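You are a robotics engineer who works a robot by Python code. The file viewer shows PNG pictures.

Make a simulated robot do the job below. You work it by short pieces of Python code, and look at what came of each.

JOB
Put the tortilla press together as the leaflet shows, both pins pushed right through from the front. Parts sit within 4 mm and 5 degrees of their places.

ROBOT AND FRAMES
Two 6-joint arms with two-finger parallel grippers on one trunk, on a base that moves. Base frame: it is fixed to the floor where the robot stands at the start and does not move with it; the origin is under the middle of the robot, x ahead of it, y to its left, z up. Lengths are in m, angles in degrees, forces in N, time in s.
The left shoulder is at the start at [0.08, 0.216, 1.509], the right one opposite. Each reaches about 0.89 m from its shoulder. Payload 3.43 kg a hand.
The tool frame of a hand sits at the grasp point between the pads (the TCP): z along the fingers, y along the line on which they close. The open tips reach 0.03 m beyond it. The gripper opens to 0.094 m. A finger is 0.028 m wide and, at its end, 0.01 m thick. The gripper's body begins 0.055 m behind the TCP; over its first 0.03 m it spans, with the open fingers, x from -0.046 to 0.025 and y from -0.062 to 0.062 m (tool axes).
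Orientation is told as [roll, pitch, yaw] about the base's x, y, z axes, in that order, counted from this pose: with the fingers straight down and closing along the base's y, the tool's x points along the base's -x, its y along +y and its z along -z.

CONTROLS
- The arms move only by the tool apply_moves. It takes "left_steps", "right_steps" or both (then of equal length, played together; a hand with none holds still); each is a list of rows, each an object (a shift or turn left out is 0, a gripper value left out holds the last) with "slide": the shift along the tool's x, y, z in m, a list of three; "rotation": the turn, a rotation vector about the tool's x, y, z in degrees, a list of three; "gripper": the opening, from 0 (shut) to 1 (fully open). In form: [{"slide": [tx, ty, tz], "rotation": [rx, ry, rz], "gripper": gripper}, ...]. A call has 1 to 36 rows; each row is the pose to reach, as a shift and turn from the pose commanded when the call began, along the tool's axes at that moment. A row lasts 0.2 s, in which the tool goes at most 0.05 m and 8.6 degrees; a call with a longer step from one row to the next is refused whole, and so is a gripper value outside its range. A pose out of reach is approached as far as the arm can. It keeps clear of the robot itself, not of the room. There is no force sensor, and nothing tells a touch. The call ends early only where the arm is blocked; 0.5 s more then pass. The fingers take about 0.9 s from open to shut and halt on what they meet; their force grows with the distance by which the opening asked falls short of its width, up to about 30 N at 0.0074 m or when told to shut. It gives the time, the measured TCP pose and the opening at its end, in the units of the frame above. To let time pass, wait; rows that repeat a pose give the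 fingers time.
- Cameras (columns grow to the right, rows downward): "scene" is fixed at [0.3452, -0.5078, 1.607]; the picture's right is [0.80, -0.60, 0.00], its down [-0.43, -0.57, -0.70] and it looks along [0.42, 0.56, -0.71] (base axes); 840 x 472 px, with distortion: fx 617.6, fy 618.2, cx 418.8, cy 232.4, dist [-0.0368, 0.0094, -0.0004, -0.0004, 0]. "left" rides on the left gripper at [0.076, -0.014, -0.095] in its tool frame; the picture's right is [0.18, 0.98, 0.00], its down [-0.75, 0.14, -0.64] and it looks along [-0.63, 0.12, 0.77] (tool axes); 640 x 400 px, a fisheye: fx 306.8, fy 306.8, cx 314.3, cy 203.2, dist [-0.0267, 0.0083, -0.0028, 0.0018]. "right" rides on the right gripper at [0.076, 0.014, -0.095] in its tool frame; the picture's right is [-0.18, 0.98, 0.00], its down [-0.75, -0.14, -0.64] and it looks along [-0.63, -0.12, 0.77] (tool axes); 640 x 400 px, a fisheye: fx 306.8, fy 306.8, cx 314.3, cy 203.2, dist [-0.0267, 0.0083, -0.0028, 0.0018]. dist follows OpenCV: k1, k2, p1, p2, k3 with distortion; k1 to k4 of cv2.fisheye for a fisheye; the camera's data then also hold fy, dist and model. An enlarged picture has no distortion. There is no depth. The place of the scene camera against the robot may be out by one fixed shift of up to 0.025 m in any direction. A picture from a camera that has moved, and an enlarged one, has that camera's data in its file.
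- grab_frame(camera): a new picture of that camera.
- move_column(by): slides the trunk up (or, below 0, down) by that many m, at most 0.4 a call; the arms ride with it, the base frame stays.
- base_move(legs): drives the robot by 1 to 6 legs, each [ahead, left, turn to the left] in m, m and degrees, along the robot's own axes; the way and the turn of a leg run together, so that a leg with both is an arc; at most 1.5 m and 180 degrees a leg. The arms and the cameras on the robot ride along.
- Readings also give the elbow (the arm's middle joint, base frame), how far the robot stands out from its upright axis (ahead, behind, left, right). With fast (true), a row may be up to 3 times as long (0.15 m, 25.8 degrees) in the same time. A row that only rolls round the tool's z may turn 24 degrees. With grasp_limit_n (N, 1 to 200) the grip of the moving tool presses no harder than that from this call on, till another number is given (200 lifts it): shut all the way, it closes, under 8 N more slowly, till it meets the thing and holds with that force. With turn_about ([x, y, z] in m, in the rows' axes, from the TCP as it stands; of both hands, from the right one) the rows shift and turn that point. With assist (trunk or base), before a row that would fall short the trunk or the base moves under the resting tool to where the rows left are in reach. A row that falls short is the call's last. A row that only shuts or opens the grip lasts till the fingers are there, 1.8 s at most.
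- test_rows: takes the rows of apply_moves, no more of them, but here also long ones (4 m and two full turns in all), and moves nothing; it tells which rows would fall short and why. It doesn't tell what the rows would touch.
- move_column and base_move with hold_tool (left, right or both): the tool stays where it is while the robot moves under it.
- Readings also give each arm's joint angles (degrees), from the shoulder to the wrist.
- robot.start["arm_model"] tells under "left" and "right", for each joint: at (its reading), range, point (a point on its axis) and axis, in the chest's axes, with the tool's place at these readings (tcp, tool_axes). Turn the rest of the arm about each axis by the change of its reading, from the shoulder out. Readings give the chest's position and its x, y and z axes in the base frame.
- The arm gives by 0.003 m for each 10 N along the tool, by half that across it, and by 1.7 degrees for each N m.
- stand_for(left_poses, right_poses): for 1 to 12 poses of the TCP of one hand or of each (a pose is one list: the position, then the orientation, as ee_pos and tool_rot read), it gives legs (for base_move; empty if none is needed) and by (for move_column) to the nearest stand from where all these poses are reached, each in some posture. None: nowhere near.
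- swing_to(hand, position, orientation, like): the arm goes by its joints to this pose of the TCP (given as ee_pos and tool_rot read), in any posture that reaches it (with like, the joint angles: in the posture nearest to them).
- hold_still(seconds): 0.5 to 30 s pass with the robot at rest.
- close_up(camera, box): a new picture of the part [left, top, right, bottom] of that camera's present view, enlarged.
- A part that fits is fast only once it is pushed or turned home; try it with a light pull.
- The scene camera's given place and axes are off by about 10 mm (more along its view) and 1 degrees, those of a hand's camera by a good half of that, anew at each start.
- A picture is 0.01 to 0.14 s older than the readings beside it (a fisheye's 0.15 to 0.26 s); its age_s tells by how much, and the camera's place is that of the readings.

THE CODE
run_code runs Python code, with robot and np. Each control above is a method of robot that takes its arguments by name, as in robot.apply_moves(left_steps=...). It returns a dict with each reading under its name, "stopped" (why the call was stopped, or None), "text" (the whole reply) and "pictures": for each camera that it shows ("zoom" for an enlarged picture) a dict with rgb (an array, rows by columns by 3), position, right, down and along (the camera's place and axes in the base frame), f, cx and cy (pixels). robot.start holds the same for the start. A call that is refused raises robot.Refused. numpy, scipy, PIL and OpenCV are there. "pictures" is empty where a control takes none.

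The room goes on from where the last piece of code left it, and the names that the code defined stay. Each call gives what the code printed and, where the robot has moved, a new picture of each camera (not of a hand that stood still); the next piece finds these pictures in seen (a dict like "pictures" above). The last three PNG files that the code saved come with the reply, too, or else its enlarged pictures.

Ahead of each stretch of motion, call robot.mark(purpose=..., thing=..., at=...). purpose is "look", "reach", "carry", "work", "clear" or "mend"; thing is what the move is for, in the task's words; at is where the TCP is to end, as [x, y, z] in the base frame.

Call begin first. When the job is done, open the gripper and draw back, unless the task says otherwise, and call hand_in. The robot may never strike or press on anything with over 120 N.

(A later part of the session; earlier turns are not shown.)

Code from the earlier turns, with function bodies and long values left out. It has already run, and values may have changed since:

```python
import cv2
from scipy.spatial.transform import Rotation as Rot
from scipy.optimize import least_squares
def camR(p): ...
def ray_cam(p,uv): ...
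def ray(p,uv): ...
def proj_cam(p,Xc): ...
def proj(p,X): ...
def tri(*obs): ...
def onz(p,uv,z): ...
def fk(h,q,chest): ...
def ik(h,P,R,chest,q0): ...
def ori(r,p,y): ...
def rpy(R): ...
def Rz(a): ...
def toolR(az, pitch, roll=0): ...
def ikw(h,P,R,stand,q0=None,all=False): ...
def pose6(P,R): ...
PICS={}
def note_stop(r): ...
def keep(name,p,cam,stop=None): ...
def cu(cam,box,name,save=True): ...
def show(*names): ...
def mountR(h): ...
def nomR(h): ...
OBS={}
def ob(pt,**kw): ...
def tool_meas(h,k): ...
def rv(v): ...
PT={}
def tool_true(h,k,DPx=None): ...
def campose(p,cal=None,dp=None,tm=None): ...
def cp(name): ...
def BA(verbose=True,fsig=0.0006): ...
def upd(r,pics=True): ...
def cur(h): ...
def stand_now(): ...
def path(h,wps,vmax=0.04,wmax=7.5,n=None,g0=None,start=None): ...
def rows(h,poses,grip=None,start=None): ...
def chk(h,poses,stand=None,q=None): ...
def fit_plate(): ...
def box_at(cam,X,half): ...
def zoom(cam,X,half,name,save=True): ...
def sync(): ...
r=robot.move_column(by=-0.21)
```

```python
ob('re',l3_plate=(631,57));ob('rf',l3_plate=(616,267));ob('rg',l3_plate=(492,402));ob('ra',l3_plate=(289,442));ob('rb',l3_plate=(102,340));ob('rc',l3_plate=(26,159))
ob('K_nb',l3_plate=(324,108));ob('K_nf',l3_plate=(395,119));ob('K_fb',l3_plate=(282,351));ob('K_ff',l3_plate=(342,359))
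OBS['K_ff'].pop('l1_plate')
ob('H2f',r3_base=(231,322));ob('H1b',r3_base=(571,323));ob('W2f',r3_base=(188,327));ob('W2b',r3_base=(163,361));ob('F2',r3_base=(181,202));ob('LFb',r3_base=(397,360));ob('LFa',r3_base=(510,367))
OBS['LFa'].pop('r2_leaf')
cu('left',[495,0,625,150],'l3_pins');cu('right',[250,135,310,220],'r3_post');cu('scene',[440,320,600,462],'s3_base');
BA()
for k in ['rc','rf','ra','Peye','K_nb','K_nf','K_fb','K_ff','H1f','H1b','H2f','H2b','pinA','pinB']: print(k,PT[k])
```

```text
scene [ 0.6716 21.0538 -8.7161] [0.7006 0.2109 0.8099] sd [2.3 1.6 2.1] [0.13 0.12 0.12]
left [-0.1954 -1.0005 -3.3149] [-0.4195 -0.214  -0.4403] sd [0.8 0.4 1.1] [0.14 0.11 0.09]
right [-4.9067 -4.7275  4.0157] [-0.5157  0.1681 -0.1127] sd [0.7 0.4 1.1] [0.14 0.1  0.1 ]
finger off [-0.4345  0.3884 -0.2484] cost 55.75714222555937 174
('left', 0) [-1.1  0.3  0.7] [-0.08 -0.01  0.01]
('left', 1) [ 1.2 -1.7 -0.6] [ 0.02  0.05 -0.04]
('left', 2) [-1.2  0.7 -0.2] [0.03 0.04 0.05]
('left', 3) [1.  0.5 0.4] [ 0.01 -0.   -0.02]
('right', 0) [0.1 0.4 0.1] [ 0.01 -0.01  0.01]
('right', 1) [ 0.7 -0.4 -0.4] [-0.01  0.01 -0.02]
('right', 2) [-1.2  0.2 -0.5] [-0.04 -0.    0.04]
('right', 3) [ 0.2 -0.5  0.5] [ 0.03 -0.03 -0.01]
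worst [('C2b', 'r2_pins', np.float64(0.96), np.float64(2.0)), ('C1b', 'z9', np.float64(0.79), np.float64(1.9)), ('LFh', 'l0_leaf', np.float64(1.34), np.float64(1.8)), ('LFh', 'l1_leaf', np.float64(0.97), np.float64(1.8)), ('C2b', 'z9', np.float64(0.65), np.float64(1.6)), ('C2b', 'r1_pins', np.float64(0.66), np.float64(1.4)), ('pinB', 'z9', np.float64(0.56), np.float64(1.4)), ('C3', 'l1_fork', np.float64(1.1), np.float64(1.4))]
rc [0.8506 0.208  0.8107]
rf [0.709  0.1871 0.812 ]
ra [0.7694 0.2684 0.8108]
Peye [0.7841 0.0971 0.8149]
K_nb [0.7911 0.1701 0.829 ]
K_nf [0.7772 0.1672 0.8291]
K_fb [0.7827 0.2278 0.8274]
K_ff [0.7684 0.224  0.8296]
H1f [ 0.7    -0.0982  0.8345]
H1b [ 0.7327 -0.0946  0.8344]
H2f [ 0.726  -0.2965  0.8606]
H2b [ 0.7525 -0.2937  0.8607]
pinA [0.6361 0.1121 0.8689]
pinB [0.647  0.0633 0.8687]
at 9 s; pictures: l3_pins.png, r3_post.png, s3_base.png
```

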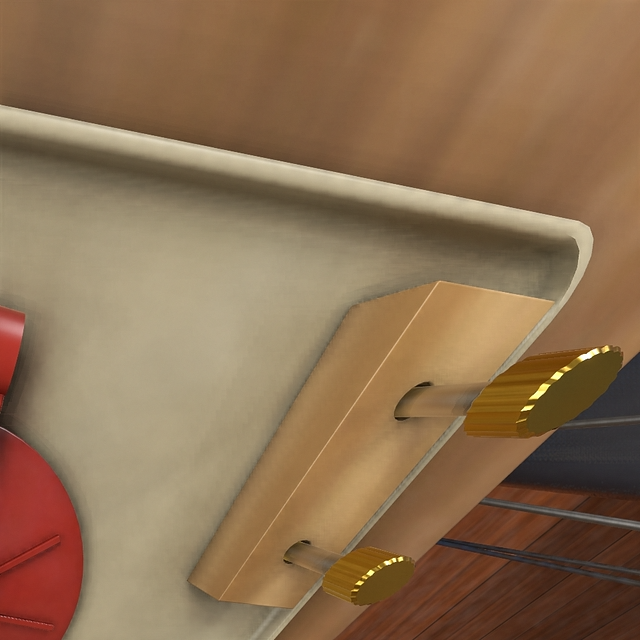

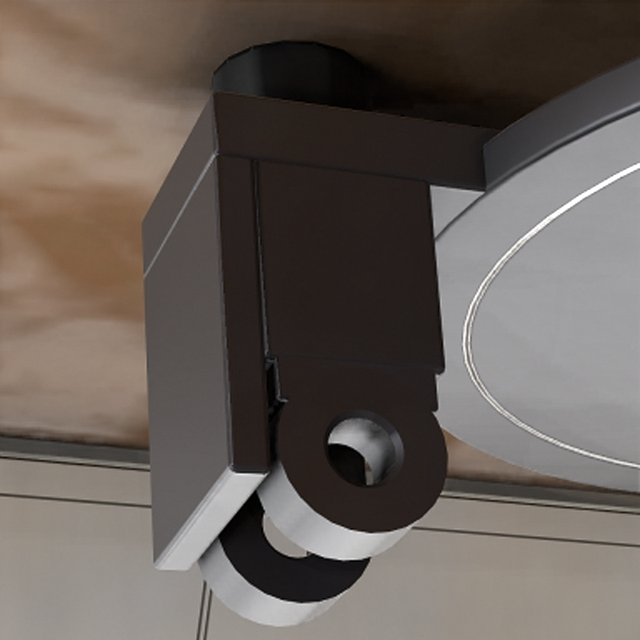

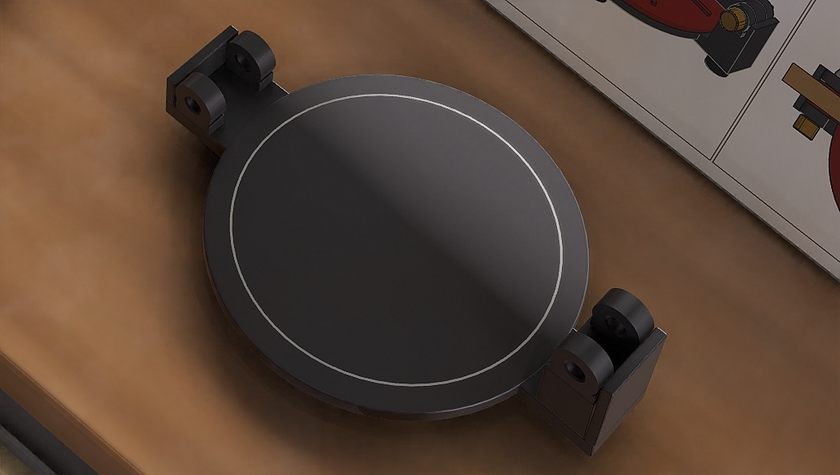

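```python
def ring_pts(name,c,r,n=90,w=9):
    p=cp(name);g=cv2.GaussianBlur(p['rgb'].astype(np.float32).mean(2),(0,0),0.8);out=[]
    from scipy.ndimage import map_coordinates
    for a in np.linspace(0,2*np.pi,n,endpoint=False):
        u=np.array([np.cos(a),np.sin(a),0]);t=np.array([-u[1],u[0],0])
        q=proj(p,c+r*u)[0];tt=proj(p,c+r*u+1e-4*t)[0]-q;nn=np.array([-tt[1],tt[0]])/np.linalg.norm(tt)
        s=np.arange(-w,w+.01,.25);uv=q+s[:,None]*nn
        if uv.min()<2 or uv[:,0].max()>g.shape[1]-3 or uv[:,1].max()>g.shape[0]-3: continue
        v=map_coordinates(g,[uv[:,1],uv[:,0]],order=1);i=v.argmax()
        if 8<i<len(s)-9 and v[i]-max(v[i-9],v[i+9])>8: out.append(uv[i])
    return np.array(out)
c=np.array([0.7277,-0.195,0.822]);rr=0.07
for w in (22,8):
    D={n:ring_pts(n,c,rr,w=w) for n in('r1_base','r2_base','r3_base','s3_base','z12')}
    RY={n:[ray(cp(n),uv) for uv in D[n]] for n in D}
    def res(x): return np.array([np.hypot(*(o+d*(x[2]-o[2])/d[2]-x[:3])[:2])-x[3] for n in RY for o,d in RY[n]])
    s=least_squares(res,np.r_[c,rr],loss='soft_l1',f_scale=0.0005);c=s.x[:3];rr=s.x[3];print(s.x,{n:len(D[n]) for n in D},np.median(np.abs(s.fun)))
BC=c.copy();BY=6.25
def toB(X): return (np.array(X)-BC)@Rz(BY)
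def frB(X): return np.array(X)@Rz(BY).T+BC
for k in('H1f','H1b','H2f','H2b','W1f','W1b','W2f','W2b','F2'): print(k,toB(PT[k])*1000)
def onplane(name,uv,X0,nrm):
    o,d=ray(cp(name),uv);return o+d*((X0-o)@nrm)/(d@nrm)
# top of the front lug of fork 1: front and back edges in r1_fork
ey=Rz(BY)[:,1];ex=Rz(BY)[:,0]
for uv in[(288,267),(284,334),(275,479),(273,540)]: print(toB(onz(cp('r1_fork'),uv,PT['H1f'][2]+0.0115))*1000)
print('lug R',[toB(onplane('r1_fork',uv,PT['H1f'],ex))*1000 for uv in[(203,235),(376,226),(255,233),(328,229)]])
print('hole2',[toB(onplane('r3_post',uv,PT['H2f'],ex))*1000 for uv in[(326,447),(403,453),(334,450),(394,453),(365,410),(365,488),(447,463),(360,534),(360,364)]])
PC=(PT['rc']+PT['rf'])/2;PY=np.degrees(np.arctan2(*(PT['rc']-PT['rf'])[[1,0]]));print(PC,PY)
def toP(X): return (np.array(X)-PC)@Rz(PY)
for k in['ra','Peye','K_nb','K_nf','K_fb','K_ff','Gb','Gf']: print(k,toP(PT[k])*1000)
print('rim',[np.hypot(*toP(onz(cp('l2_plate'),uv,0.8085))[:2]) for uv in[(21,290),(592,280),(305,599)]])
print('eye',[toP(onplane('l1_plate',uv,PT['Peye'],Rz(PY)[:,0]))*1000 for uv in[(87,307),(105,309),(137,311)]],[toP(onz(cp('l1_plate'),uv,PT['Peye'][2]+0.0115))*1000 for uv in[(118,321),(127,379)]])
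```

```text
[ 0.7325 -0.1955  0.8223  0.0704] {'r1_base': 90, 'r2_base': 90, 'r3_base': 90, 's3_base': 90, 'z12': 61} 0.00019141140973027992
[ 0.7325 -0.1955  0.8222  0.0704] {'r1_base': 90, 'r2_base': 90, 'r3_base': 90, 's3_base': 90, 'z12': 61} 0.00020498034675707488
H1f [-21.7349 100.2852  12.3015]
H1b [ 11.2335 100.3118  12.1786]
H2f [-17.4734 -99.6705  38.3457]
H2b [  9.1991 -99.8085  38.4539]
W1f [-21.8397 116.218   16.3999]
W1b [ 20.2453 116.5947  16.3432]
W2f [ -16.4036 -116.2051   41.5047]
W2b [  18.5411 -116.2741   42.2543]
F2 [ -17.0934 -116.7463   -9.3237]
[-22.7425  97.4785  23.8015]
[-12.9785  97.5009  23.8015]
[ 9.5836 97.5058 23.8015]
[19.7435 97.7562 23.8015]
lug R [array([-21.7349,  88.8938,  11.1422]), array([-21.7349, 110.994 ,  13.5932]), array([-21.7349,  95.5525,  12.0763]), array([-21.7349, 104.8829,  13.0543])]
hole2 [array([ -17.4734, -104.7383,   38.2487]), array([-17.4734, -94.7282,  38.2601]), array([ -17.4734, -103.7318,   38.5648]), array([-17.4734, -95.9209,  38.3528]), array([-17.4734, -99.3462,  32.8747]), array([ -17.4734, -100.0434,   43.2844]), array([-17.4734, -88.9406,  39.1569]), array([ -17.4734, -101.0881,   49.3286]), array([-17.4734, -99.5897,  26.6624])]
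[0.7798 0.1976 0.8114] 8.428989701879262
ra [ 0.0553 71.6317 -0.5179]
Peye [ -10.5137 -100.0075    3.5814]
K_nb [  7.1635 -28.8177  17.6637]
K_nf [ -7.0106 -29.6247  17.7531]
K_fb [ 7.2681 29.4869 16.0607]
K_ff [-7.351  27.8408 18.2457]
Gb [  9.9683 -55.2252   6.7219]
Gf [-10.311  -55.4071   6.1823]
rim [np.float64(0.08172803752875224), np.float64(0.0826202780314517), np.float64(0.0818627180607706)]
eye [array([ -10.5137, -110.0391,    7.1887]), array([ -10.5137, -104.5587,    5.8011]), array([-10.5137, -95.1829,   2.0468])] [array([-11.4813, -96.1865,  15.0814]), array([ 10.0286, -95.9282,  15.0814])]
at 9 s; pictures: none, as the robot has not moved
```

```python
BY=6.5;BC=np.array([0.7328,-0.1955,0.8222])
Gp=PC+Rz(PY)@np.array([0,-0.008,0]);Gp[2]=0.844
Gr=toolR(PY+90,0)
ps=path('left',[(Gp,Gr)],n=6)
robot.mark(purpose='reach',thing='top plate of the tortilla press',at=Gp.tolist())
r=robot.apply_moves(left_steps=rows('left',ps+[ps[-1]]*2,grip=[0.38]*7+[0.0]));upd(r);sync()
cu('scene',[320,150,450,275],'s4_plate');cu('left',[220,20,420,260],'l4_plate');
```

```text
stop 4 t 11.5 stopped None
  left [0.7808, 0.1901, 0.8439] [-0.1, 0.0, 98.2] open 0.0156 [-0.6, 40.1, 0.0, 57.0, 0.0, -97.0, 88.8]
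  right [0.5861, -0.3515, 0.9181] [0.4, -29.9, 39.6] open 0.0939 [31.3, -11.2, 0.0, 137.7, 27.8, -108.9, -47.9]
at 12 s; pictures: scene, left, s4_plate.png, l4_plate.png
```

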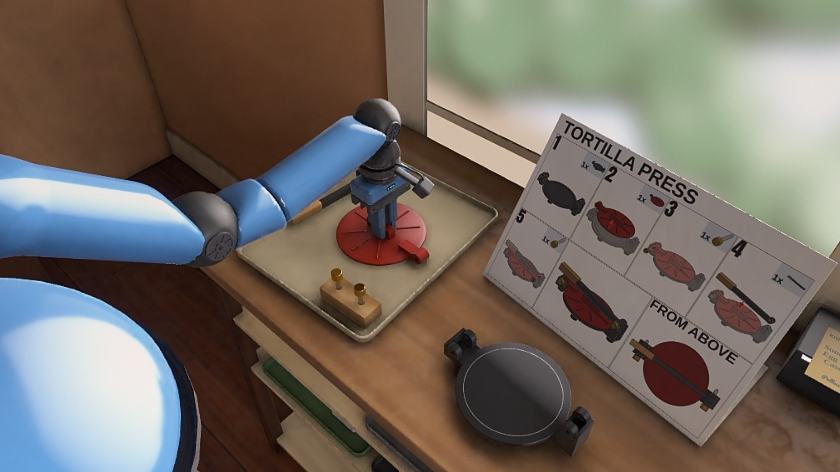

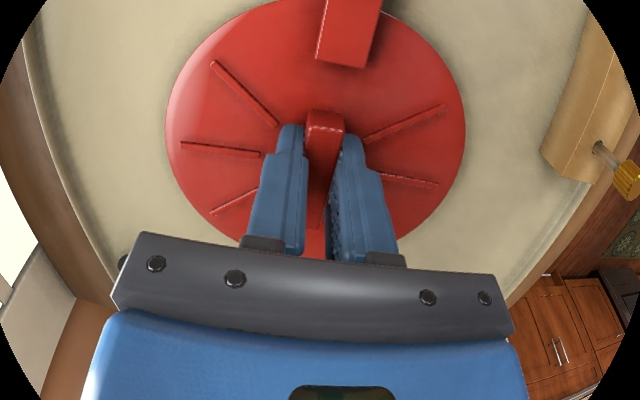

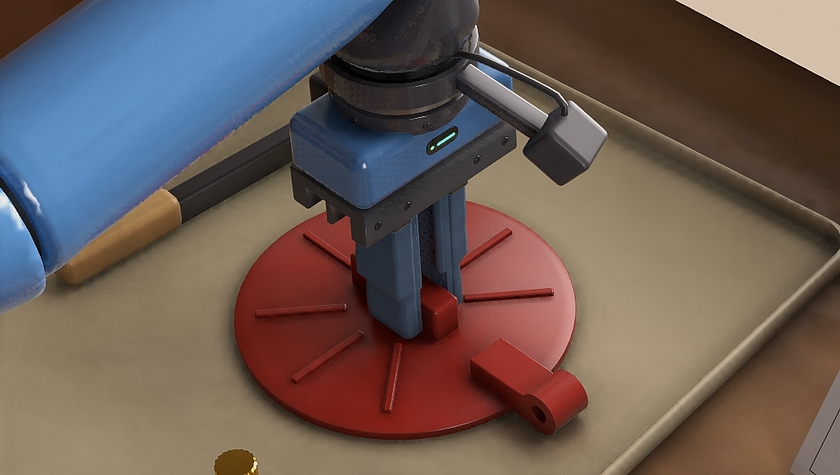

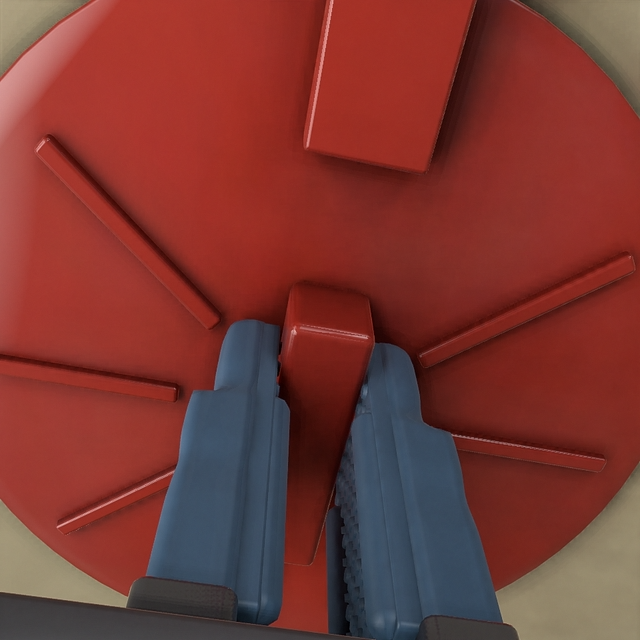

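```python
for k,uv in dict(Peye=(538,413),rg=(256,313),rf=(294,380),re=(388,411),rd=(552,291),Gf=(471,366),Gb=(501,338)).items(): print(k,proj(cp('s4_plate'),PT[k])[0].round(1),uv)
for k,uv in dict(rd=(42,143),re=(632,262),rf=(604,464),rb=(60,527),Gb=(305,148),Gf=(428,170)).items(): print(k,proj(cp('l4_plate'),PT[k])[0].round(1),uv)
Pg,Rg=cur('left')
# plate frame: origin at eye centre; axes like the base's once placed
eyeW=PT['Peye']+Rz(PY)[:,0]*0.0105
RpW=Rz(PY+180)
eyeT=Rg.T@(eyeW-Pg);RpT=Rg.T@RpW;print(eyeT,rpy(Rg))
eyeGoal=frB([0,0.1003,0.0123]);eyeGoal=(PT['H1f']+ex*0.0215)
def tool_for(eye,Rp,eT,RT):
    R=Rp@RT.T;return eye-R@eT,R
Pf,Rf=tool_for(eyeGoal,Rz(BY),eyeT,RpT);print(eyeGoal,Pf,rpy(Rf))
az0=PY+90;az1=BY-90
hov=Pf+np.array([0,0,0.027])-Rz(BY)[:,1]*0.001
wps=[(Pg+[0,0,0.035],Rg),((0.772,0.15,0.922),toolR(az0-25,0)),((0.752,0.0,0.928),toolR((az0+az1)/2,0)),((0.738,-0.155,0.922),toolR(az1+18,0)),(hov+[0,0,0.018],Rf),(hov,Rf)]
ps=path('left',wps,n=34);Q=chk('left',ps)
for P,R in ps[::2]: print(P.round(3),rpy(R).round(0),'eye',(P+R@eyeT).round(3))
pR=path('right',[((0.58,-0.335,0.919),toolR(53,30))],n=34);chk('right',pR)
print(robot.test_rows(left_steps=rows('left',ps),right_steps=rows('right',pR))['text'])
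```

```text
Peye [540.4 412.1] (538, 413)
rg [257.4 312. ] (256, 313)
rf [294.9 377.6] (294, 380)
re [388.1 408.7] (388, 411)
rd [554. 290.] (552, 291)
Gf [471.8 359.7] (471, 366)
Gb [502.2 336.2] (501, 338)
rd [ 40.5 140.8] (42, 143)
re [632.7 261.5] (632, 262)
rf [604.6 464.8] (604, 464)
rb [ 60.6 528.5] (60, 527)
Gb [305.3 145.9] (305, 148)
Gf [425.  168.6] (428, 170)
[ 0.0923 -0.0003  0.0289] [-0.094  -0.0132 98.2213]
[ 0.7213 -0.0958  0.8345] [ 0.7318 -0.1875  0.8634] [ -0.094   -0.0132 -83.7077]
left 34 rows; ik err 0.0 min [ -38.   37.    0.   58.   -0. -115.  -55.] max [ -1.  44.   0.  78.   0. -99.  89.] end [ -38.   44.    0.   58.    0. -102.  -55.]
[0.781 0.19  0.859] [-0. -0. 98.] eye [0.794 0.099 0.83 ]
[0.78  0.185 0.896] [-0. -0. 92.] eye [0.783 0.093 0.867]
[0.775 0.163 0.918] [-0. -0. 80.] eye [0.759 0.072 0.889]
[0.77  0.14  0.923] [ 0.  0. 68.] eye [0.736 0.054 0.894]
[0.766 0.115 0.925] [ 0.  0. 56.] eye [0.715 0.038 0.896]
[0.762 0.087 0.926] [ 0.  0. 44.] eye [0.697 0.023 0.897]
[0.759 0.059 0.927] [ 0.  0. 33.] eye [0.681 0.009 0.898]
[0.755 0.03  0.928] [ 0.  0. 21.] eye [ 0.669 -0.002  0.899]
[0.752 0.003 0.928] [0. 0. 9.] eye [ 0.661 -0.011  0.899]
[ 0.75  -0.023  0.928] [ 0.  0. -3.] eye [ 0.658 -0.018  0.899]
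[ 0.748 -0.049  0.927] [  0.   0. -15.] eye [ 0.658 -0.026  0.899]
[ 0.746 -0.075  0.927] [  0.   0. -27.] eye [ 0.663 -0.034  0.898]
[ 0.744 -0.1    0.926] [  0.   0. -39.] eye [ 0.671 -0.043  0.897]
[ 0.741 -0.125  0.924] [  0.   0. -50.] eye [ 0.682 -0.054  0.895]
[ 0.739 -0.149  0.923] [  0.   0. -62.] eye [ 0.696 -0.067  0.894]
[ 0.735 -0.175  0.919] [ -0.  -0. -74.] eye [ 0.709 -0.086  0.89 ]
[ 0.732 -0.189  0.905] [ -0.  -0. -84.] eye [ 0.721 -0.097  0.876]
right 34 rows; ik err 0.0 min [  30.  -12.    0.  136.   28. -113.  -57.] max [  32.  -10.    0.  138.   31. -109.  -48.] end [  30.  -10.    0.  136.   31. -113.  -57.]
left hand would fall short: row 33, 34 (row 33: joint 6 at its end (1 is at the shoulder); short by 0.004 m and 132.0 degrees; another posture of the arm reaches the last pose; with assist the robot looks for a place from which the rows are in reach)
at 12 s; pictures: scene
```

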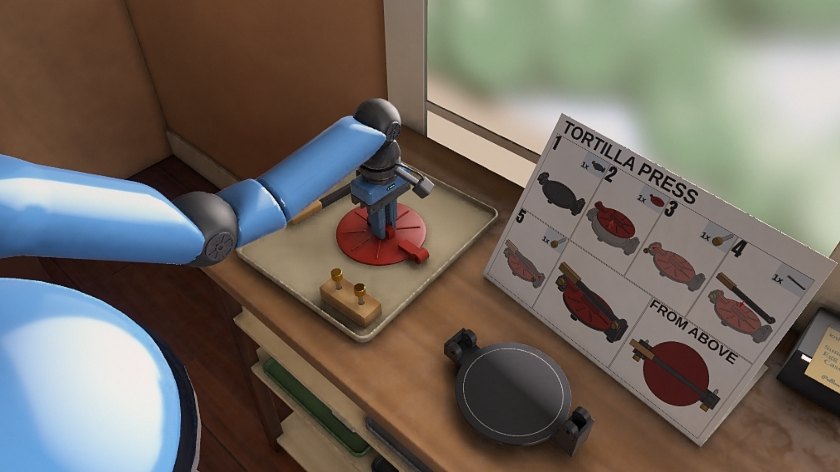

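```python
def rows(h,poses,grip=None,start=None):
    P0,R0=cur(h) if start is None else start;out=[];prev=np.zeros(3)
    for i,(P,R) in enumerate(poses):
        v=Rot.from_matrix(R0.T@R).as_rotvec();a=np.linalg.norm(v)
        if a>1e-6:
            v2=v*(a-2*np.pi)/a
            if np.linalg.norm(v2-prev)<np.linalg.norm(v-prev): v=v2
        prev=v
        d={'slide':(R0.T@(P-P0)).tolist(),'rotation':np.degrees(v).tolist()}
        if grip is not None:
            g=grip[i] if hasattr(grip,'__len__') else grip
            if g is not None: d['gripper']=float(g)
        out.append(d)
    return out
wps=[(Pg+[0,0,0.035],Rg),((0.775,0.15,0.910),toolR(az0-25,0)),((0.762,0.0,0.915),toolR((az0+az1)/2,0)),((0.738,-0.16,0.912),toolR(az1+14,0)),(hov+[0,0,0.012],Rf),(hov,Rf)]
ps=path('left',wps,n=32);Q=chk('left',ps)
pR=path('right',[((0.585,-0.335,0.917),toolR(52,31))],n=32);chk('right',pR)
t=robot.test_rows(left_steps=rows('left',ps),right_steps=rows('right',pR))['text'];print(t)
if t.startswith('every'):
    robot.mark(purpose='carry',thing='top plate of the tortilla press',at=Pf.tolist())
    r=robot.apply_moves(left_steps=rows('left',ps),right_steps=rows('right',pR));upd(r);sync()
    zoom('scene',[PT['H1f'],PT['H1b']+[0,0,0.03]],32,'s5_fork');zoom('right',[PT['H1f'],PT['H1b']+[0,0,0.03]],22,'r5_fork');cu('left',[220,20,420,260],'l5_plate')
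```

```text
left 32 rows; ik err 0.0 min [ -38.   38.    0.   58.   -0. -111.  -55.] max [  -1.   44.    0.   73.    0. -100.   89.] end [ -38.   44.    0.   58.    0. -102.  -55.]
right 32 rows; ik err 0.0 min [  31.  -12.    0.  136.   28. -112.  -57.] max [  32.  -10.    0.  138.   32. -109.  -48.] end [  31.  -10.    0.  136.   32. -112.  -57.]
every row is in reach
stop 5 t 19.1 stopped None
  left [0.734, -0.19, 0.8896] [-0.2, 0.0, -83.2] open 0.0156 [-38.5, 44.3, 0.0, 57.6, 0.1, -102.0, -54.7]
  right [0.5851, -0.3355, 0.9168] [-0.1, -30.5, 52.0] open 0.0939 [30.1, -10.0, 0.0, 136.0, 31.5, -112.1, -56.3]
s5_fork [420. 295. 500. 384.]
r5_fork [350. 174. 409. 248.]
at 19 s; pictures: scene, right, left, s5_fork.png, r5_fork.png, l5_plate.png
```

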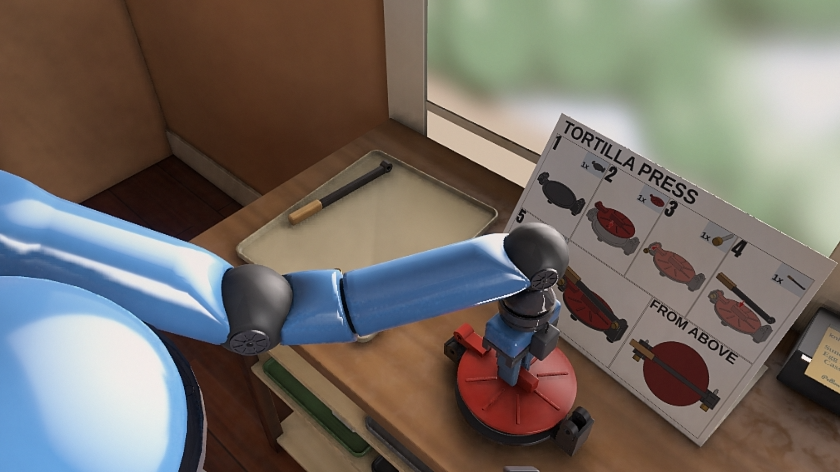

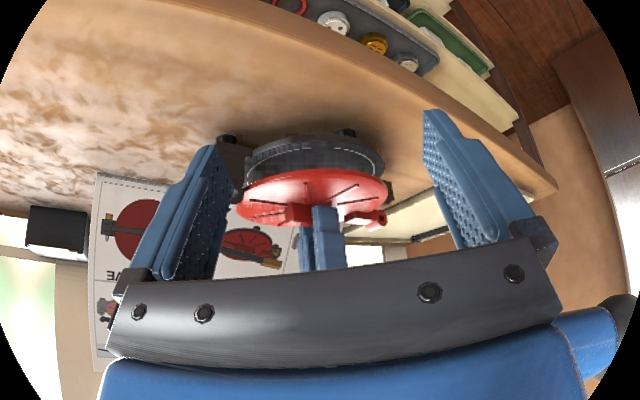

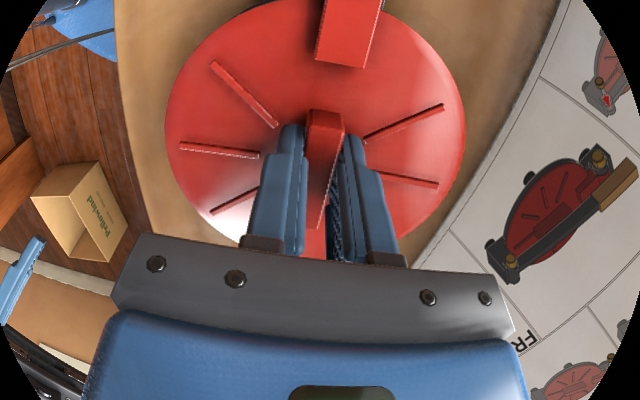

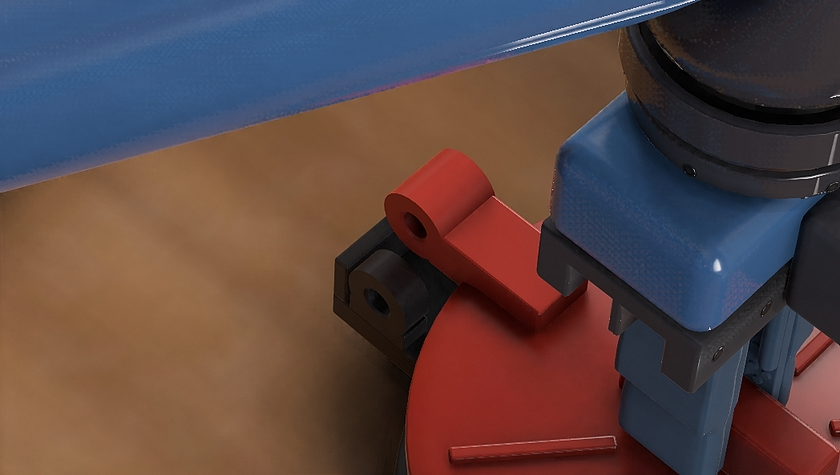

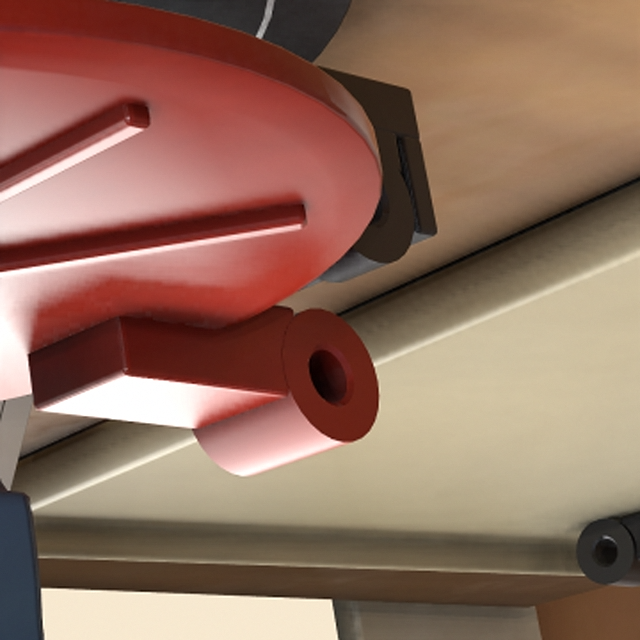

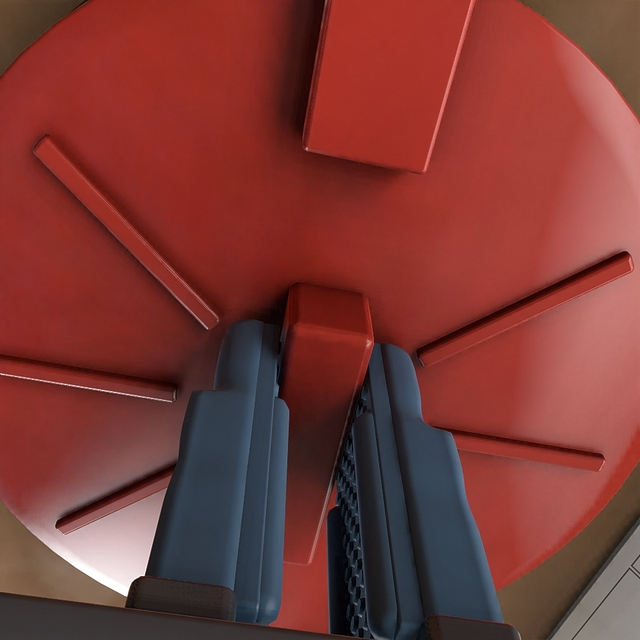

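```python
cu('right',[205,120,400,260],'r5_base');cu('right',[90,165,220,330],'r5_leaf');cu('scene',[440,315,600,462],'s5_base')
for nm in('s5_fork','r5_fork'): print(nm,{k:proj(cp(nm),PT[k])[0].round(1) for k in('H1f','W1f','Leye')})
X,e=tri((cp('s5_fork'),(415,225)),(cp('r5_fork'),(328,378)));print(toB(X)*1000,e,'H1f',toB(PT['H1f'])*1000)
```

```text
s5_fork {'H1f': array([376.9, 301.6]), 'W1f': array([335.9, 259. ]), 'Leye': array([  39.6, -672.9])}
r5_fork {'H1f': array([373.7, 202.1]), 'W1f': array([443.3, 239.6]), 'Leye': array([612.7, 556.6])}
[-8.8137 98.5833 37.7242] [0.0005 0.0005] H1f [-21.5975 100.4048  12.3245]
at 19 s; pictures: r5_base.png, r5_leaf.png, s5_base.png
```

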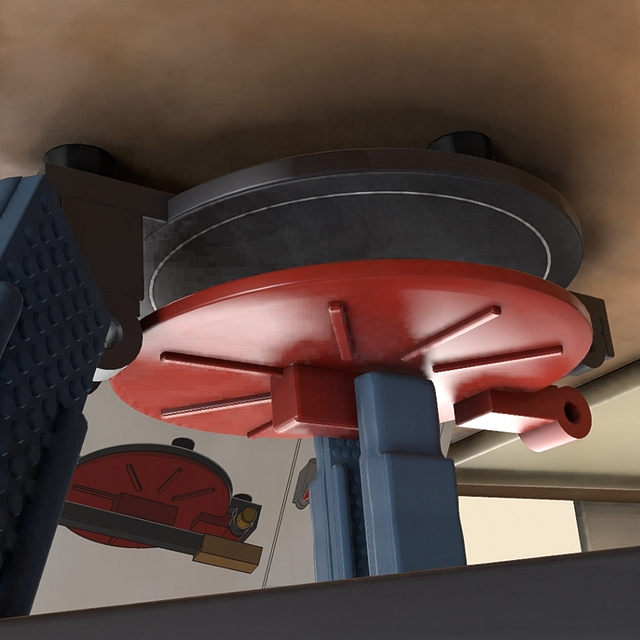

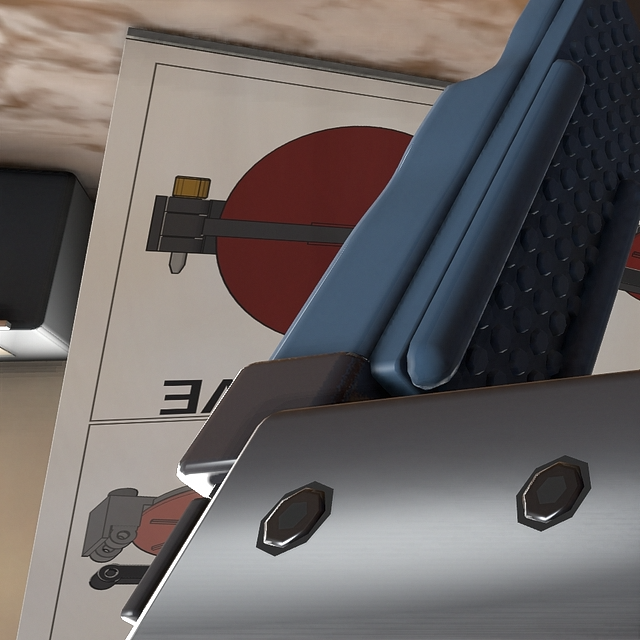

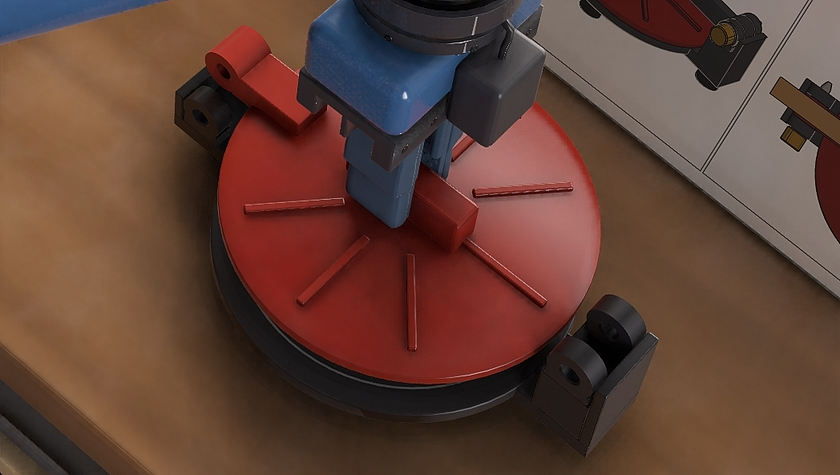

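```python
ob('W1f',r5_fork=(437,235));ob('F1',r5_fork=(410,90),r1_fork=(378,145),r0_fork=(396,164),z7=(252,263));ob('Leye',r5_fork=(605,550));ob('LFd',r5_leaf=(157,63));ob('F2',r5_base=(44,164))
ob('h_eye',s5_fork=(415,225),r5_fork=(328,378),r5_base=(571,412))
ob('h_d',s5_base=(246,207),r5_base=(560,351),r5_fork=(303,220),s5_fork=(450,452));ob('h_c',s5_base=(302,302),r5_base=(498,312),r5_fork=(139,122))
ob('h_b',s5_base=(412,348),r5_base=(336,305));ob('h_a',s5_base=(544,302),r5_base=(163,357));ob('h_g',s5_base=(571,185),r5_base=(165,415))
BA()
for k in['H1f','H1b','H2f','H2b','W1f','F1','F2','h_eye','h_d','h_c','h_b','h_a','h_g']: print(k,toB(PT[k])*1000)
def rigid(A,B):
    a=A.mean(0);b=B.mean(0);R,_=Rot.align_vectors(B-b,A-a);R=R.as_matrix();return R,b-R@a
PM={k:toP(PT[k])*[-1,-1,1] for k in['ra','rb','rc','rd','re','rf','rg']};PM['eye']=toP(PT['Peye'])*[1,-1,1]
print(PM)
A=np.array([PM[k] for k in['eye','rd','rc','rb','ra','rg']]);B=np.array([toB(PT[k]) for k in['h_eye','h_d','h_c','h_b','h_a','h_g']])
R,t=rigid(A,B);print(Rot.from_matrix(R).as_euler('xyz',degrees=True),t*1000,((A@R.T+t-B)*1000).round(1))
```

```text
scene [ 0.1587 20.9412 -9.0389] [0.7258 0.2364 0.7883] sd [2.2 1.5 2.1] [0.13 0.12 0.11]
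left [-0.2603 -0.964  -3.1133] [-0.4259 -0.2237 -0.4478] sd [0.7 0.4 1. ] [0.14 0.11 0.09]
right [-4.9711 -4.8085  4.3007] [-0.5392  0.1974 -0.1212] sd [0.7 0.3 1.1] [0.13 0.09 0.09]
finger off [-0.4514  0.3163 -0.2044] cost 60.75715062937517 198
('left', 0) [-1.1  0.4  0.7] [-0.08 -0.02  0.01]
('left', 1) [ 1.2 -1.6 -0.6] [ 0.02  0.05 -0.04]
('left', 2) [-1.1  0.6 -0.1] [0.03 0.03 0.05]
('left', 3) [1.2 0.5 0.4] [ 0.01 -0.   -0.02]
('right', 0) [0.  0.3 0.1] [ 0.   -0.    0.01]
('right', 1) [ 0.7 -0.4 -0.5] [-0.02  0.02 -0.04]
('right', 2) [-1.2 -0.  -0.6] [-0.05  0.    0.03]
('right', 3) [ 0.3 -0.7  0.5] [ 0.01 -0.03 -0.02]
('right', 5) [-0.2  0.5  0.3] [ 0.04 -0.    0.04]
worst [('C2b', 'r2_pins', np.float64(0.94), np.float64(2.0)), ('C1b', 'z9', np.float64(0.8), np.float64(1.9)), ('LFh', 'l1_leaf', np.float64(0.97), np.float64(1.8)), ('LFh', 'l0_leaf', np.float64(1.33), np.float64(1.8)), ('C2b', 'z9', np.float64(0.66), np.float64(1.6)), ('C2b', 'r1_pins', np.float64(0.67), np.float64(1.4)), ('C3', 'l1_fork', np.float64(1.11), np.float64(1.4)), ('H1f', 'z7', np.float64(0.47), np.float64(1.4))]
H1f [-21.4418 100.3684  12.0412]
H1b [ 11.5201 100.2472  11.9569]
H2f [-18.1003 -99.6684  38.2347]
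H2b [  8.5914 -99.9159  38.3002]
W1f [-21.4602 116.3218  16.0835]
F1 [-21.2342 116.7661  -9.5854]
F2 [ -18.074  -116.9412   -8.8528]
h_eye [-9.4771 98.2429 38.435 ]
h_d [-53.2306  44.4993  35.1937]
h_c [-70.4759  -2.454   36.162 ]
h_b [-52.9749 -47.3944  35.0391]
h_a [  2.5521 -72.7149  34.7792]
h_g [ 56.2045 -46.8316  35.0313]
{'ra': array([-0.0002, -0.0717, -0.0008]), 'rb': array([-0.055 , -0.0463, -0.0008]), 'rc': array([-0.0718, -0.    , -0.0008]), 'rd': array([-0.055 ,  0.0458, -0.001 ]), 're': array([ 0.0548,  0.0456, -0.0001]), 'rf': array([ 0.0714, -0.    ,  0.0004]), 'rg': array([ 0.0544, -0.0461, -0.0002]), 'eye': array([-0.0103,  0.1   ,  0.0034])}
[-0.1613  0.7182  0.4994] [ 1.7299 -1.196  35.5074] [[ 0.1  0.5  0.3]
 [-0.4 -0.4 -0.1]
 [ 0.4  0.6 -0.6]
 [ 0.1 -0.6  0.5]
 [-0.4 -0.1  0.2]
 [ 0.3 -0.  -0.3]]
at 19 s; pictures: none, as the robot has not moved
```

```python
P0,R0_=cur('left')
dxy=Rz(BY)@np.array([-0.0013,0.0012,0]);Rn=Rz(-0.3)@R0_
ps=[(P0+dxy*a+[0,0,-dz],Rot.from_matrix(R0_).as_matrix() if a==0 else Rz(-0.3*a)@R0_) for a,dz in[(0.7,0.001),(1,0.003),(1,0.007),(1,0.012),(1,0.017),(1,0.021),(1,0.023)]]
robot.mark(purpose='carry',thing='top plate of the tortilla press',at=Pf.tolist())
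r=robot.apply_moves(left_steps=rows('left',ps));upd(r);sync()
cu('scene',[425,305,505,380],'s6_fork');cu('right',[345,165,410,230],'r6_fork');cu('right',[205,120,400,260],'r6_base',False);cu('scene',[440,315,600,462],'s6_base');cu('left',[220,20,420,260],'l6_plate',False);
```

```text
stop 6 t 20.9 stopped None
  left [0.732, -0.1884, 0.8666] [-0.3, 0.1, -83.7] open 0.0156 [-38.4, 43.6, 0.0, 54.6, 0.1, -98.5, -55.3]
  right [0.5854, -0.3357, 0.9166] [-0.1, -30.5, 52.0] open 0.0939 [30.1, -9.9, 0.0, 136.0, 31.5, -112.1, -56.3]
at 21 s; pictures: scene, left, s6_fork.png, r6_fork.png, s6_base.png
```

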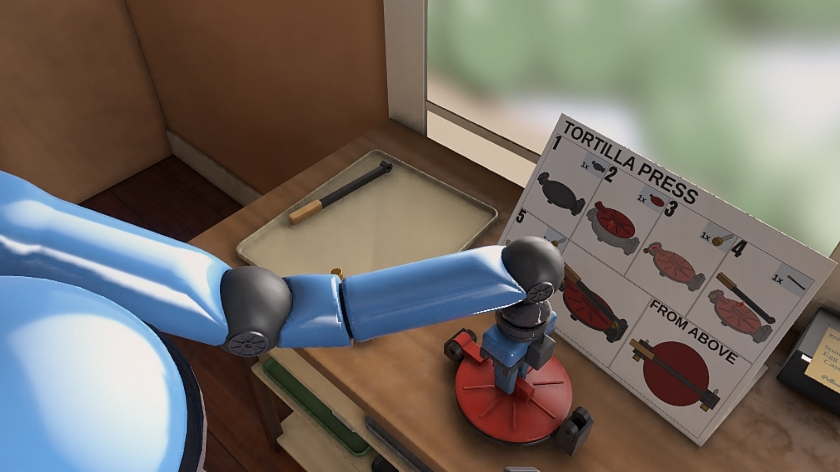

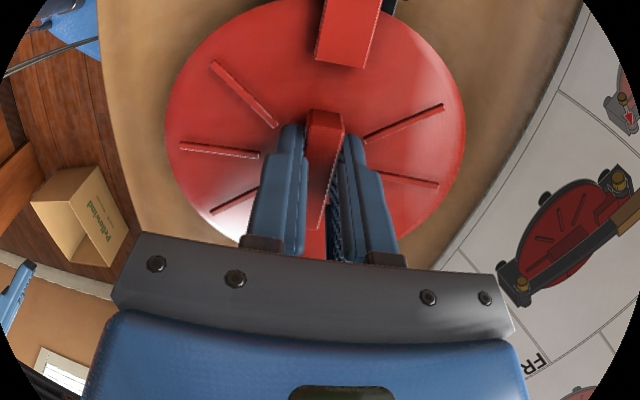

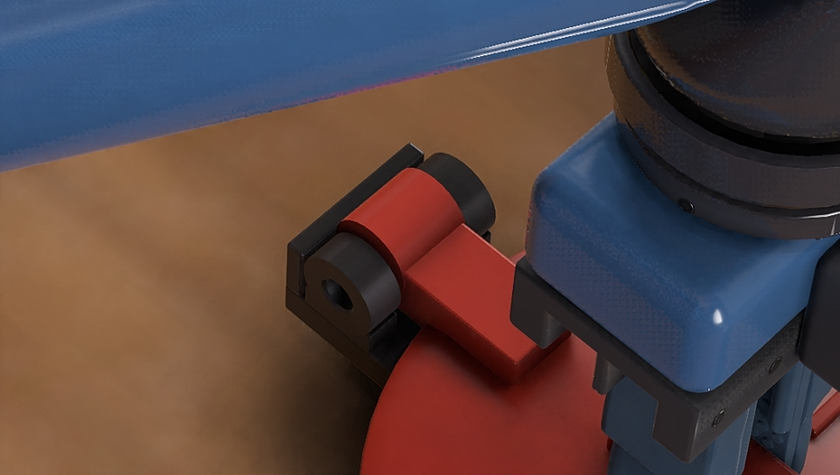

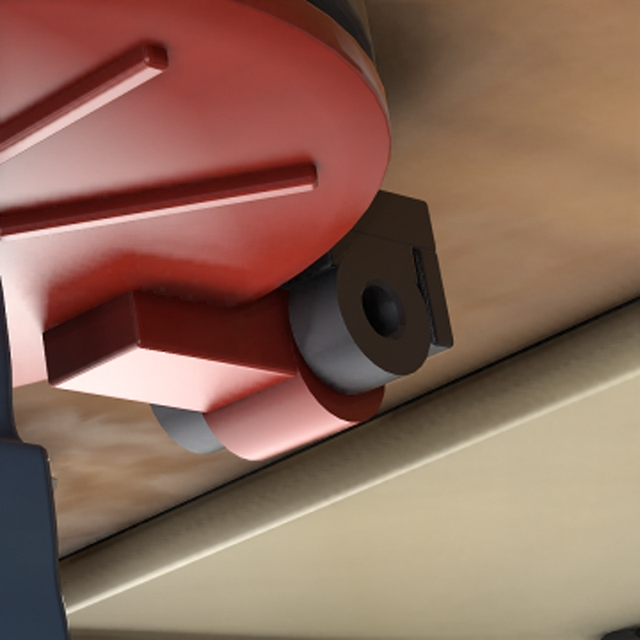

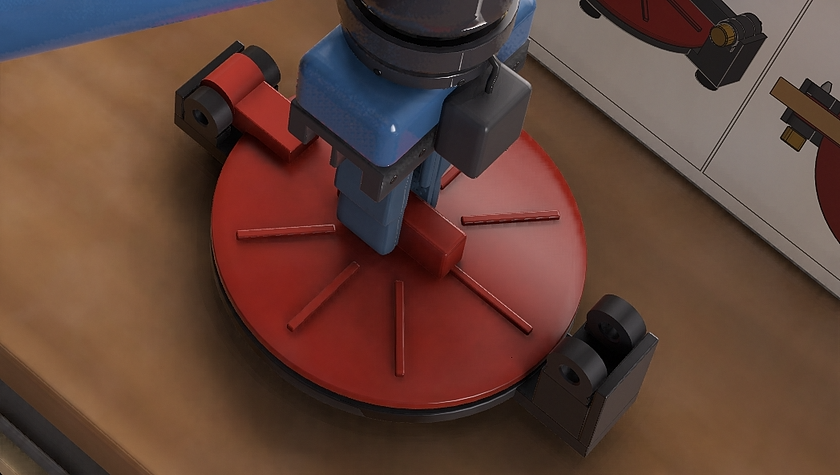

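```python
for n in('r6_fork','r6_base'): PICS[n]['stop']=5
def track(a,uv,b,guess,h=9,s=10):
    A=cv2.cvtColor(PICS[a]['rgb'],cv2.COLOR_RGB2GRAY).astype(np.float32);B=cv2.cvtColor(PICS[b]['rgb'],cv2.COLOR_RGB2GRAY).astype(np.float32)
    T=cv2.getRectSubPix(A,(2*h+1,2*h+1),tuple(map(float,uv)));W=cv2.getRectSubPix(B,(2*(h+s)+1,)*2,tuple(map(float,guess)))
    M=cv2.matchTemplate(W,T,cv2.TM_CCOEFF_NORMED);M2=cv2.resize(M,None,fx=8,fy=8,interpolation=cv2.INTER_CUBIC);_,mx,_,loc=cv2.minMaxLoc(M2)
    return np.array(guess)+(np.array(loc)+.5)/8-.5-s,mx
B6=[]
for k in['h_d','h_c','h_b','h_a','h_g']:
    X=PT[k]+[-0.001,0.001,-0.023];o=[]
    for a,b in(('s5_base','s6_base'),('r5_base','r6_base')):
        uv,m=track(a,OBS[k][a],b,proj(cp(b),X)[0]);o.append((cp(b),uv));
        if m<0.8: print('weak',k,b,m)
    X,e=tri(*o);B6.append(toB(X));print(k,toB(X)*1000,(toB(X)-toB(PT[k]))*1000,e*1000)
print(proj(cp('s6_fork'),PT['H1f']),proj(cp('r6_fork'),PT['H1f']),proj(cp('r6_fork'),PT['W1f']))
R,t=rigid(A[1:],np.array(B6));print(Rot.from_matrix(R).as_euler('xyz',degrees=True),t*1000,'eye',(R@PM['eye']+t)*1000)
```

```text
h_d [-54.3865  46.3433  13.8098] [ -1.1559   1.844  -21.384 ] [0.3094 0.3094]
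h_c [-72.4734  -0.5617  15.2528] [ -1.9975   1.8923 -20.9091] [0.9276 0.9276]
h_b [-55.2364 -45.1791  13.6141] [ -2.2614   2.2153 -21.4249] [0.5158 0.5158]
h_a [  0.1275 -70.6229  13.0654] [ -2.4246   2.0919 -21.7138] [0.0422 0.0422]
h_g [ 53.9162 -45.3447  13.2534] [ -2.2883   1.4868 -21.7779] [0.2707 0.2707]
[[337.3215 294.7772]] [[383.2384 308.8018]] [[452.8093 346.154 ]]
[0.2478 0.8106 0.1323] [-0.1289  0.641  14.2502] eye [-10.623  100.6196  18.1936]
at 21 s; pictures: none, as the robot has not moved
```

```python
P0,R0_=cur('left')
ps=[(P0+[0,0,-dz],R0_) for dz in(0.002,0.004,0.0052)]
robot.mark(purpose='carry',thing='top plate of the tortilla press',at=(P0+[0,0,-0.0052]).tolist())
r=robot.apply_moves(left_steps=rows('left',ps));upd(r);sync()
cu('scene',[425,305,505,380],'s7_fork');cu('right',[345,165,410,230],'r7_fork');cu('right',[205,120,400,260],'r7_base');cu('scene',[440,315,600,462],'s7_base',False);cu('left',[220,20,420,260],'l7_plate',False)
for n in('r7_fork','r7_base'): PICS[n]['stop']=5
def plate_now(sfx,dz):
    B6=[]
    for k in['h_d','h_c','h_b','h_a','h_g']:
        X=PT[k]+[-0.001,0.001,dz];o=[]
        for a,b in(('s5_base',f's{sfx}_base'),('r5_base',f'r{sfx}_base')):
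            uv,m=track(a,OBS[k][a],b,proj(cp(b),X)[0]);o.append((cp(b),uv))
        X,e=tri(*o);B6.append(toB(X));print(k,toB(X)*1000,e*1000)
    R,t=rigid(A[1:],np.array(B6));print(Rot.from_matrix(R).as_euler('xyz',degrees=True),t*1000,'eye',(R@PM['eye']+t)*1000)
plate_now(7,-0.026)
for uv in[(42,143),(632,262),(305,148)]: print(track('l6_plate',uv,'l7_plate',uv))
```

```text
stop 7 t 21.7 stopped None
  left [0.7324, -0.189, 0.8643] [-0.1, -0.1, -83.7] open 0.0156 [-38.5, 43.4, 0.0, 54.5, 0.0, -97.8, -55.3]
  right [0.585, -0.3356, 0.9169] [-0.1, -30.5, 52.0] open 0.0939 [30.1, -9.9, 0.0, 136.0, 31.5, -112.1, -56.3]
h_d [-54.2465  46.4088   8.6498] [0.018 0.018]
h_c [-72.4246  -0.4516  10.0772] [0.58 0.58]
h_b [-55.3086 -45.3218   8.6495] [0.1842 0.1842]
h_a [ -0.0316 -71.0001   8.5757] [0.1073 0.1073]
h_g [ 54.0139 -45.4813   8.7969] [0.1089 0.1089]
[0.0664 0.5425 0.0092] [-0.0701  0.4925  9.4455] eye [-10.3708 100.5049  13.0243]
(array([ 42.0625, 143.0625]), 0.9927952885627747)
(array([632.0625, 261.9375]), 0.9974961280822754)
(array([304.9375, 147.9375]), 0.9963366389274597)
at 22 s; pictures: scene, left, s7_fork.png, r7_fork.png, r7_base.png
```

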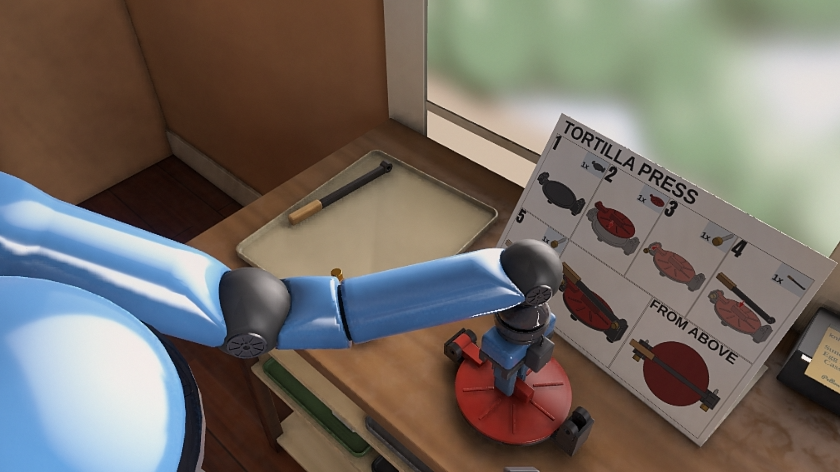

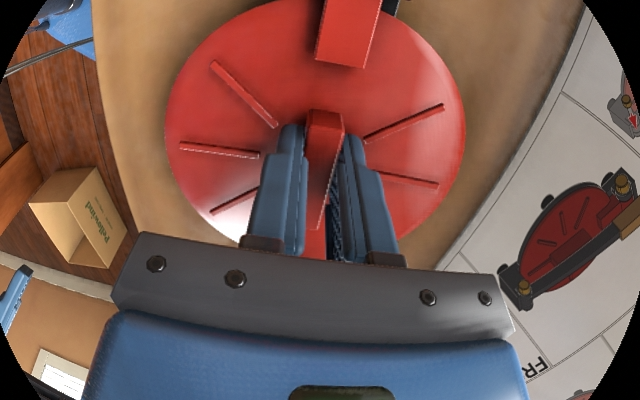

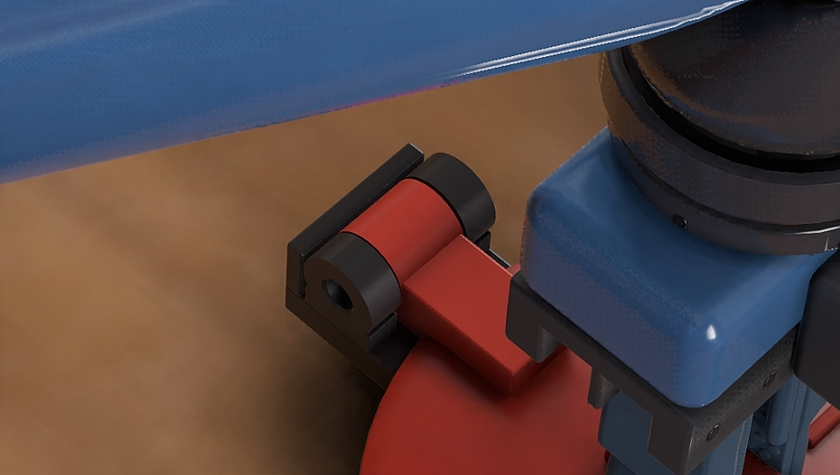

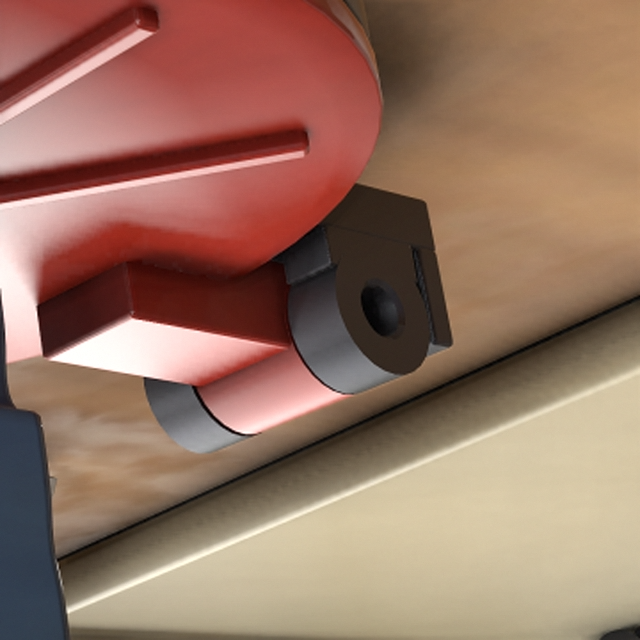

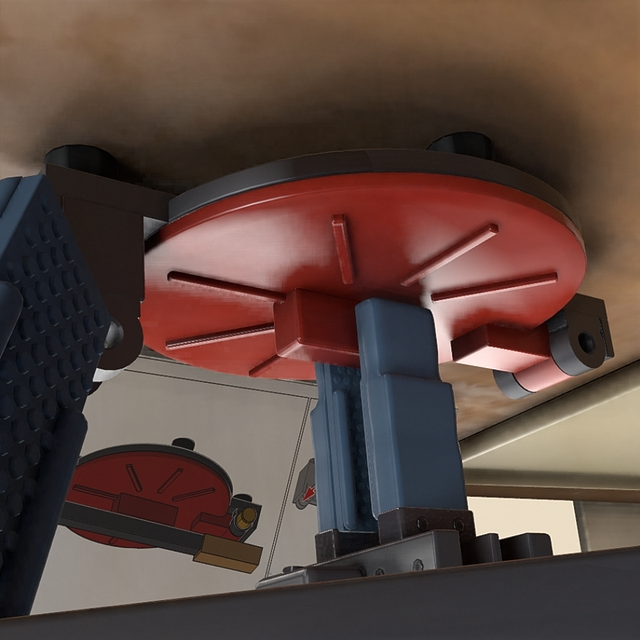

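```python
cu('scene',[345,150,405,195],'s7_eye');cu('scene',[280,185,345,232],'s7_handle');show('l0_eye')
print(PT['Leye'])
```

```text
[0.8931 0.3331 0.8121]
at 22 s; pictures: s7_eye.png, s7_handle.png, l0_eye.png
```

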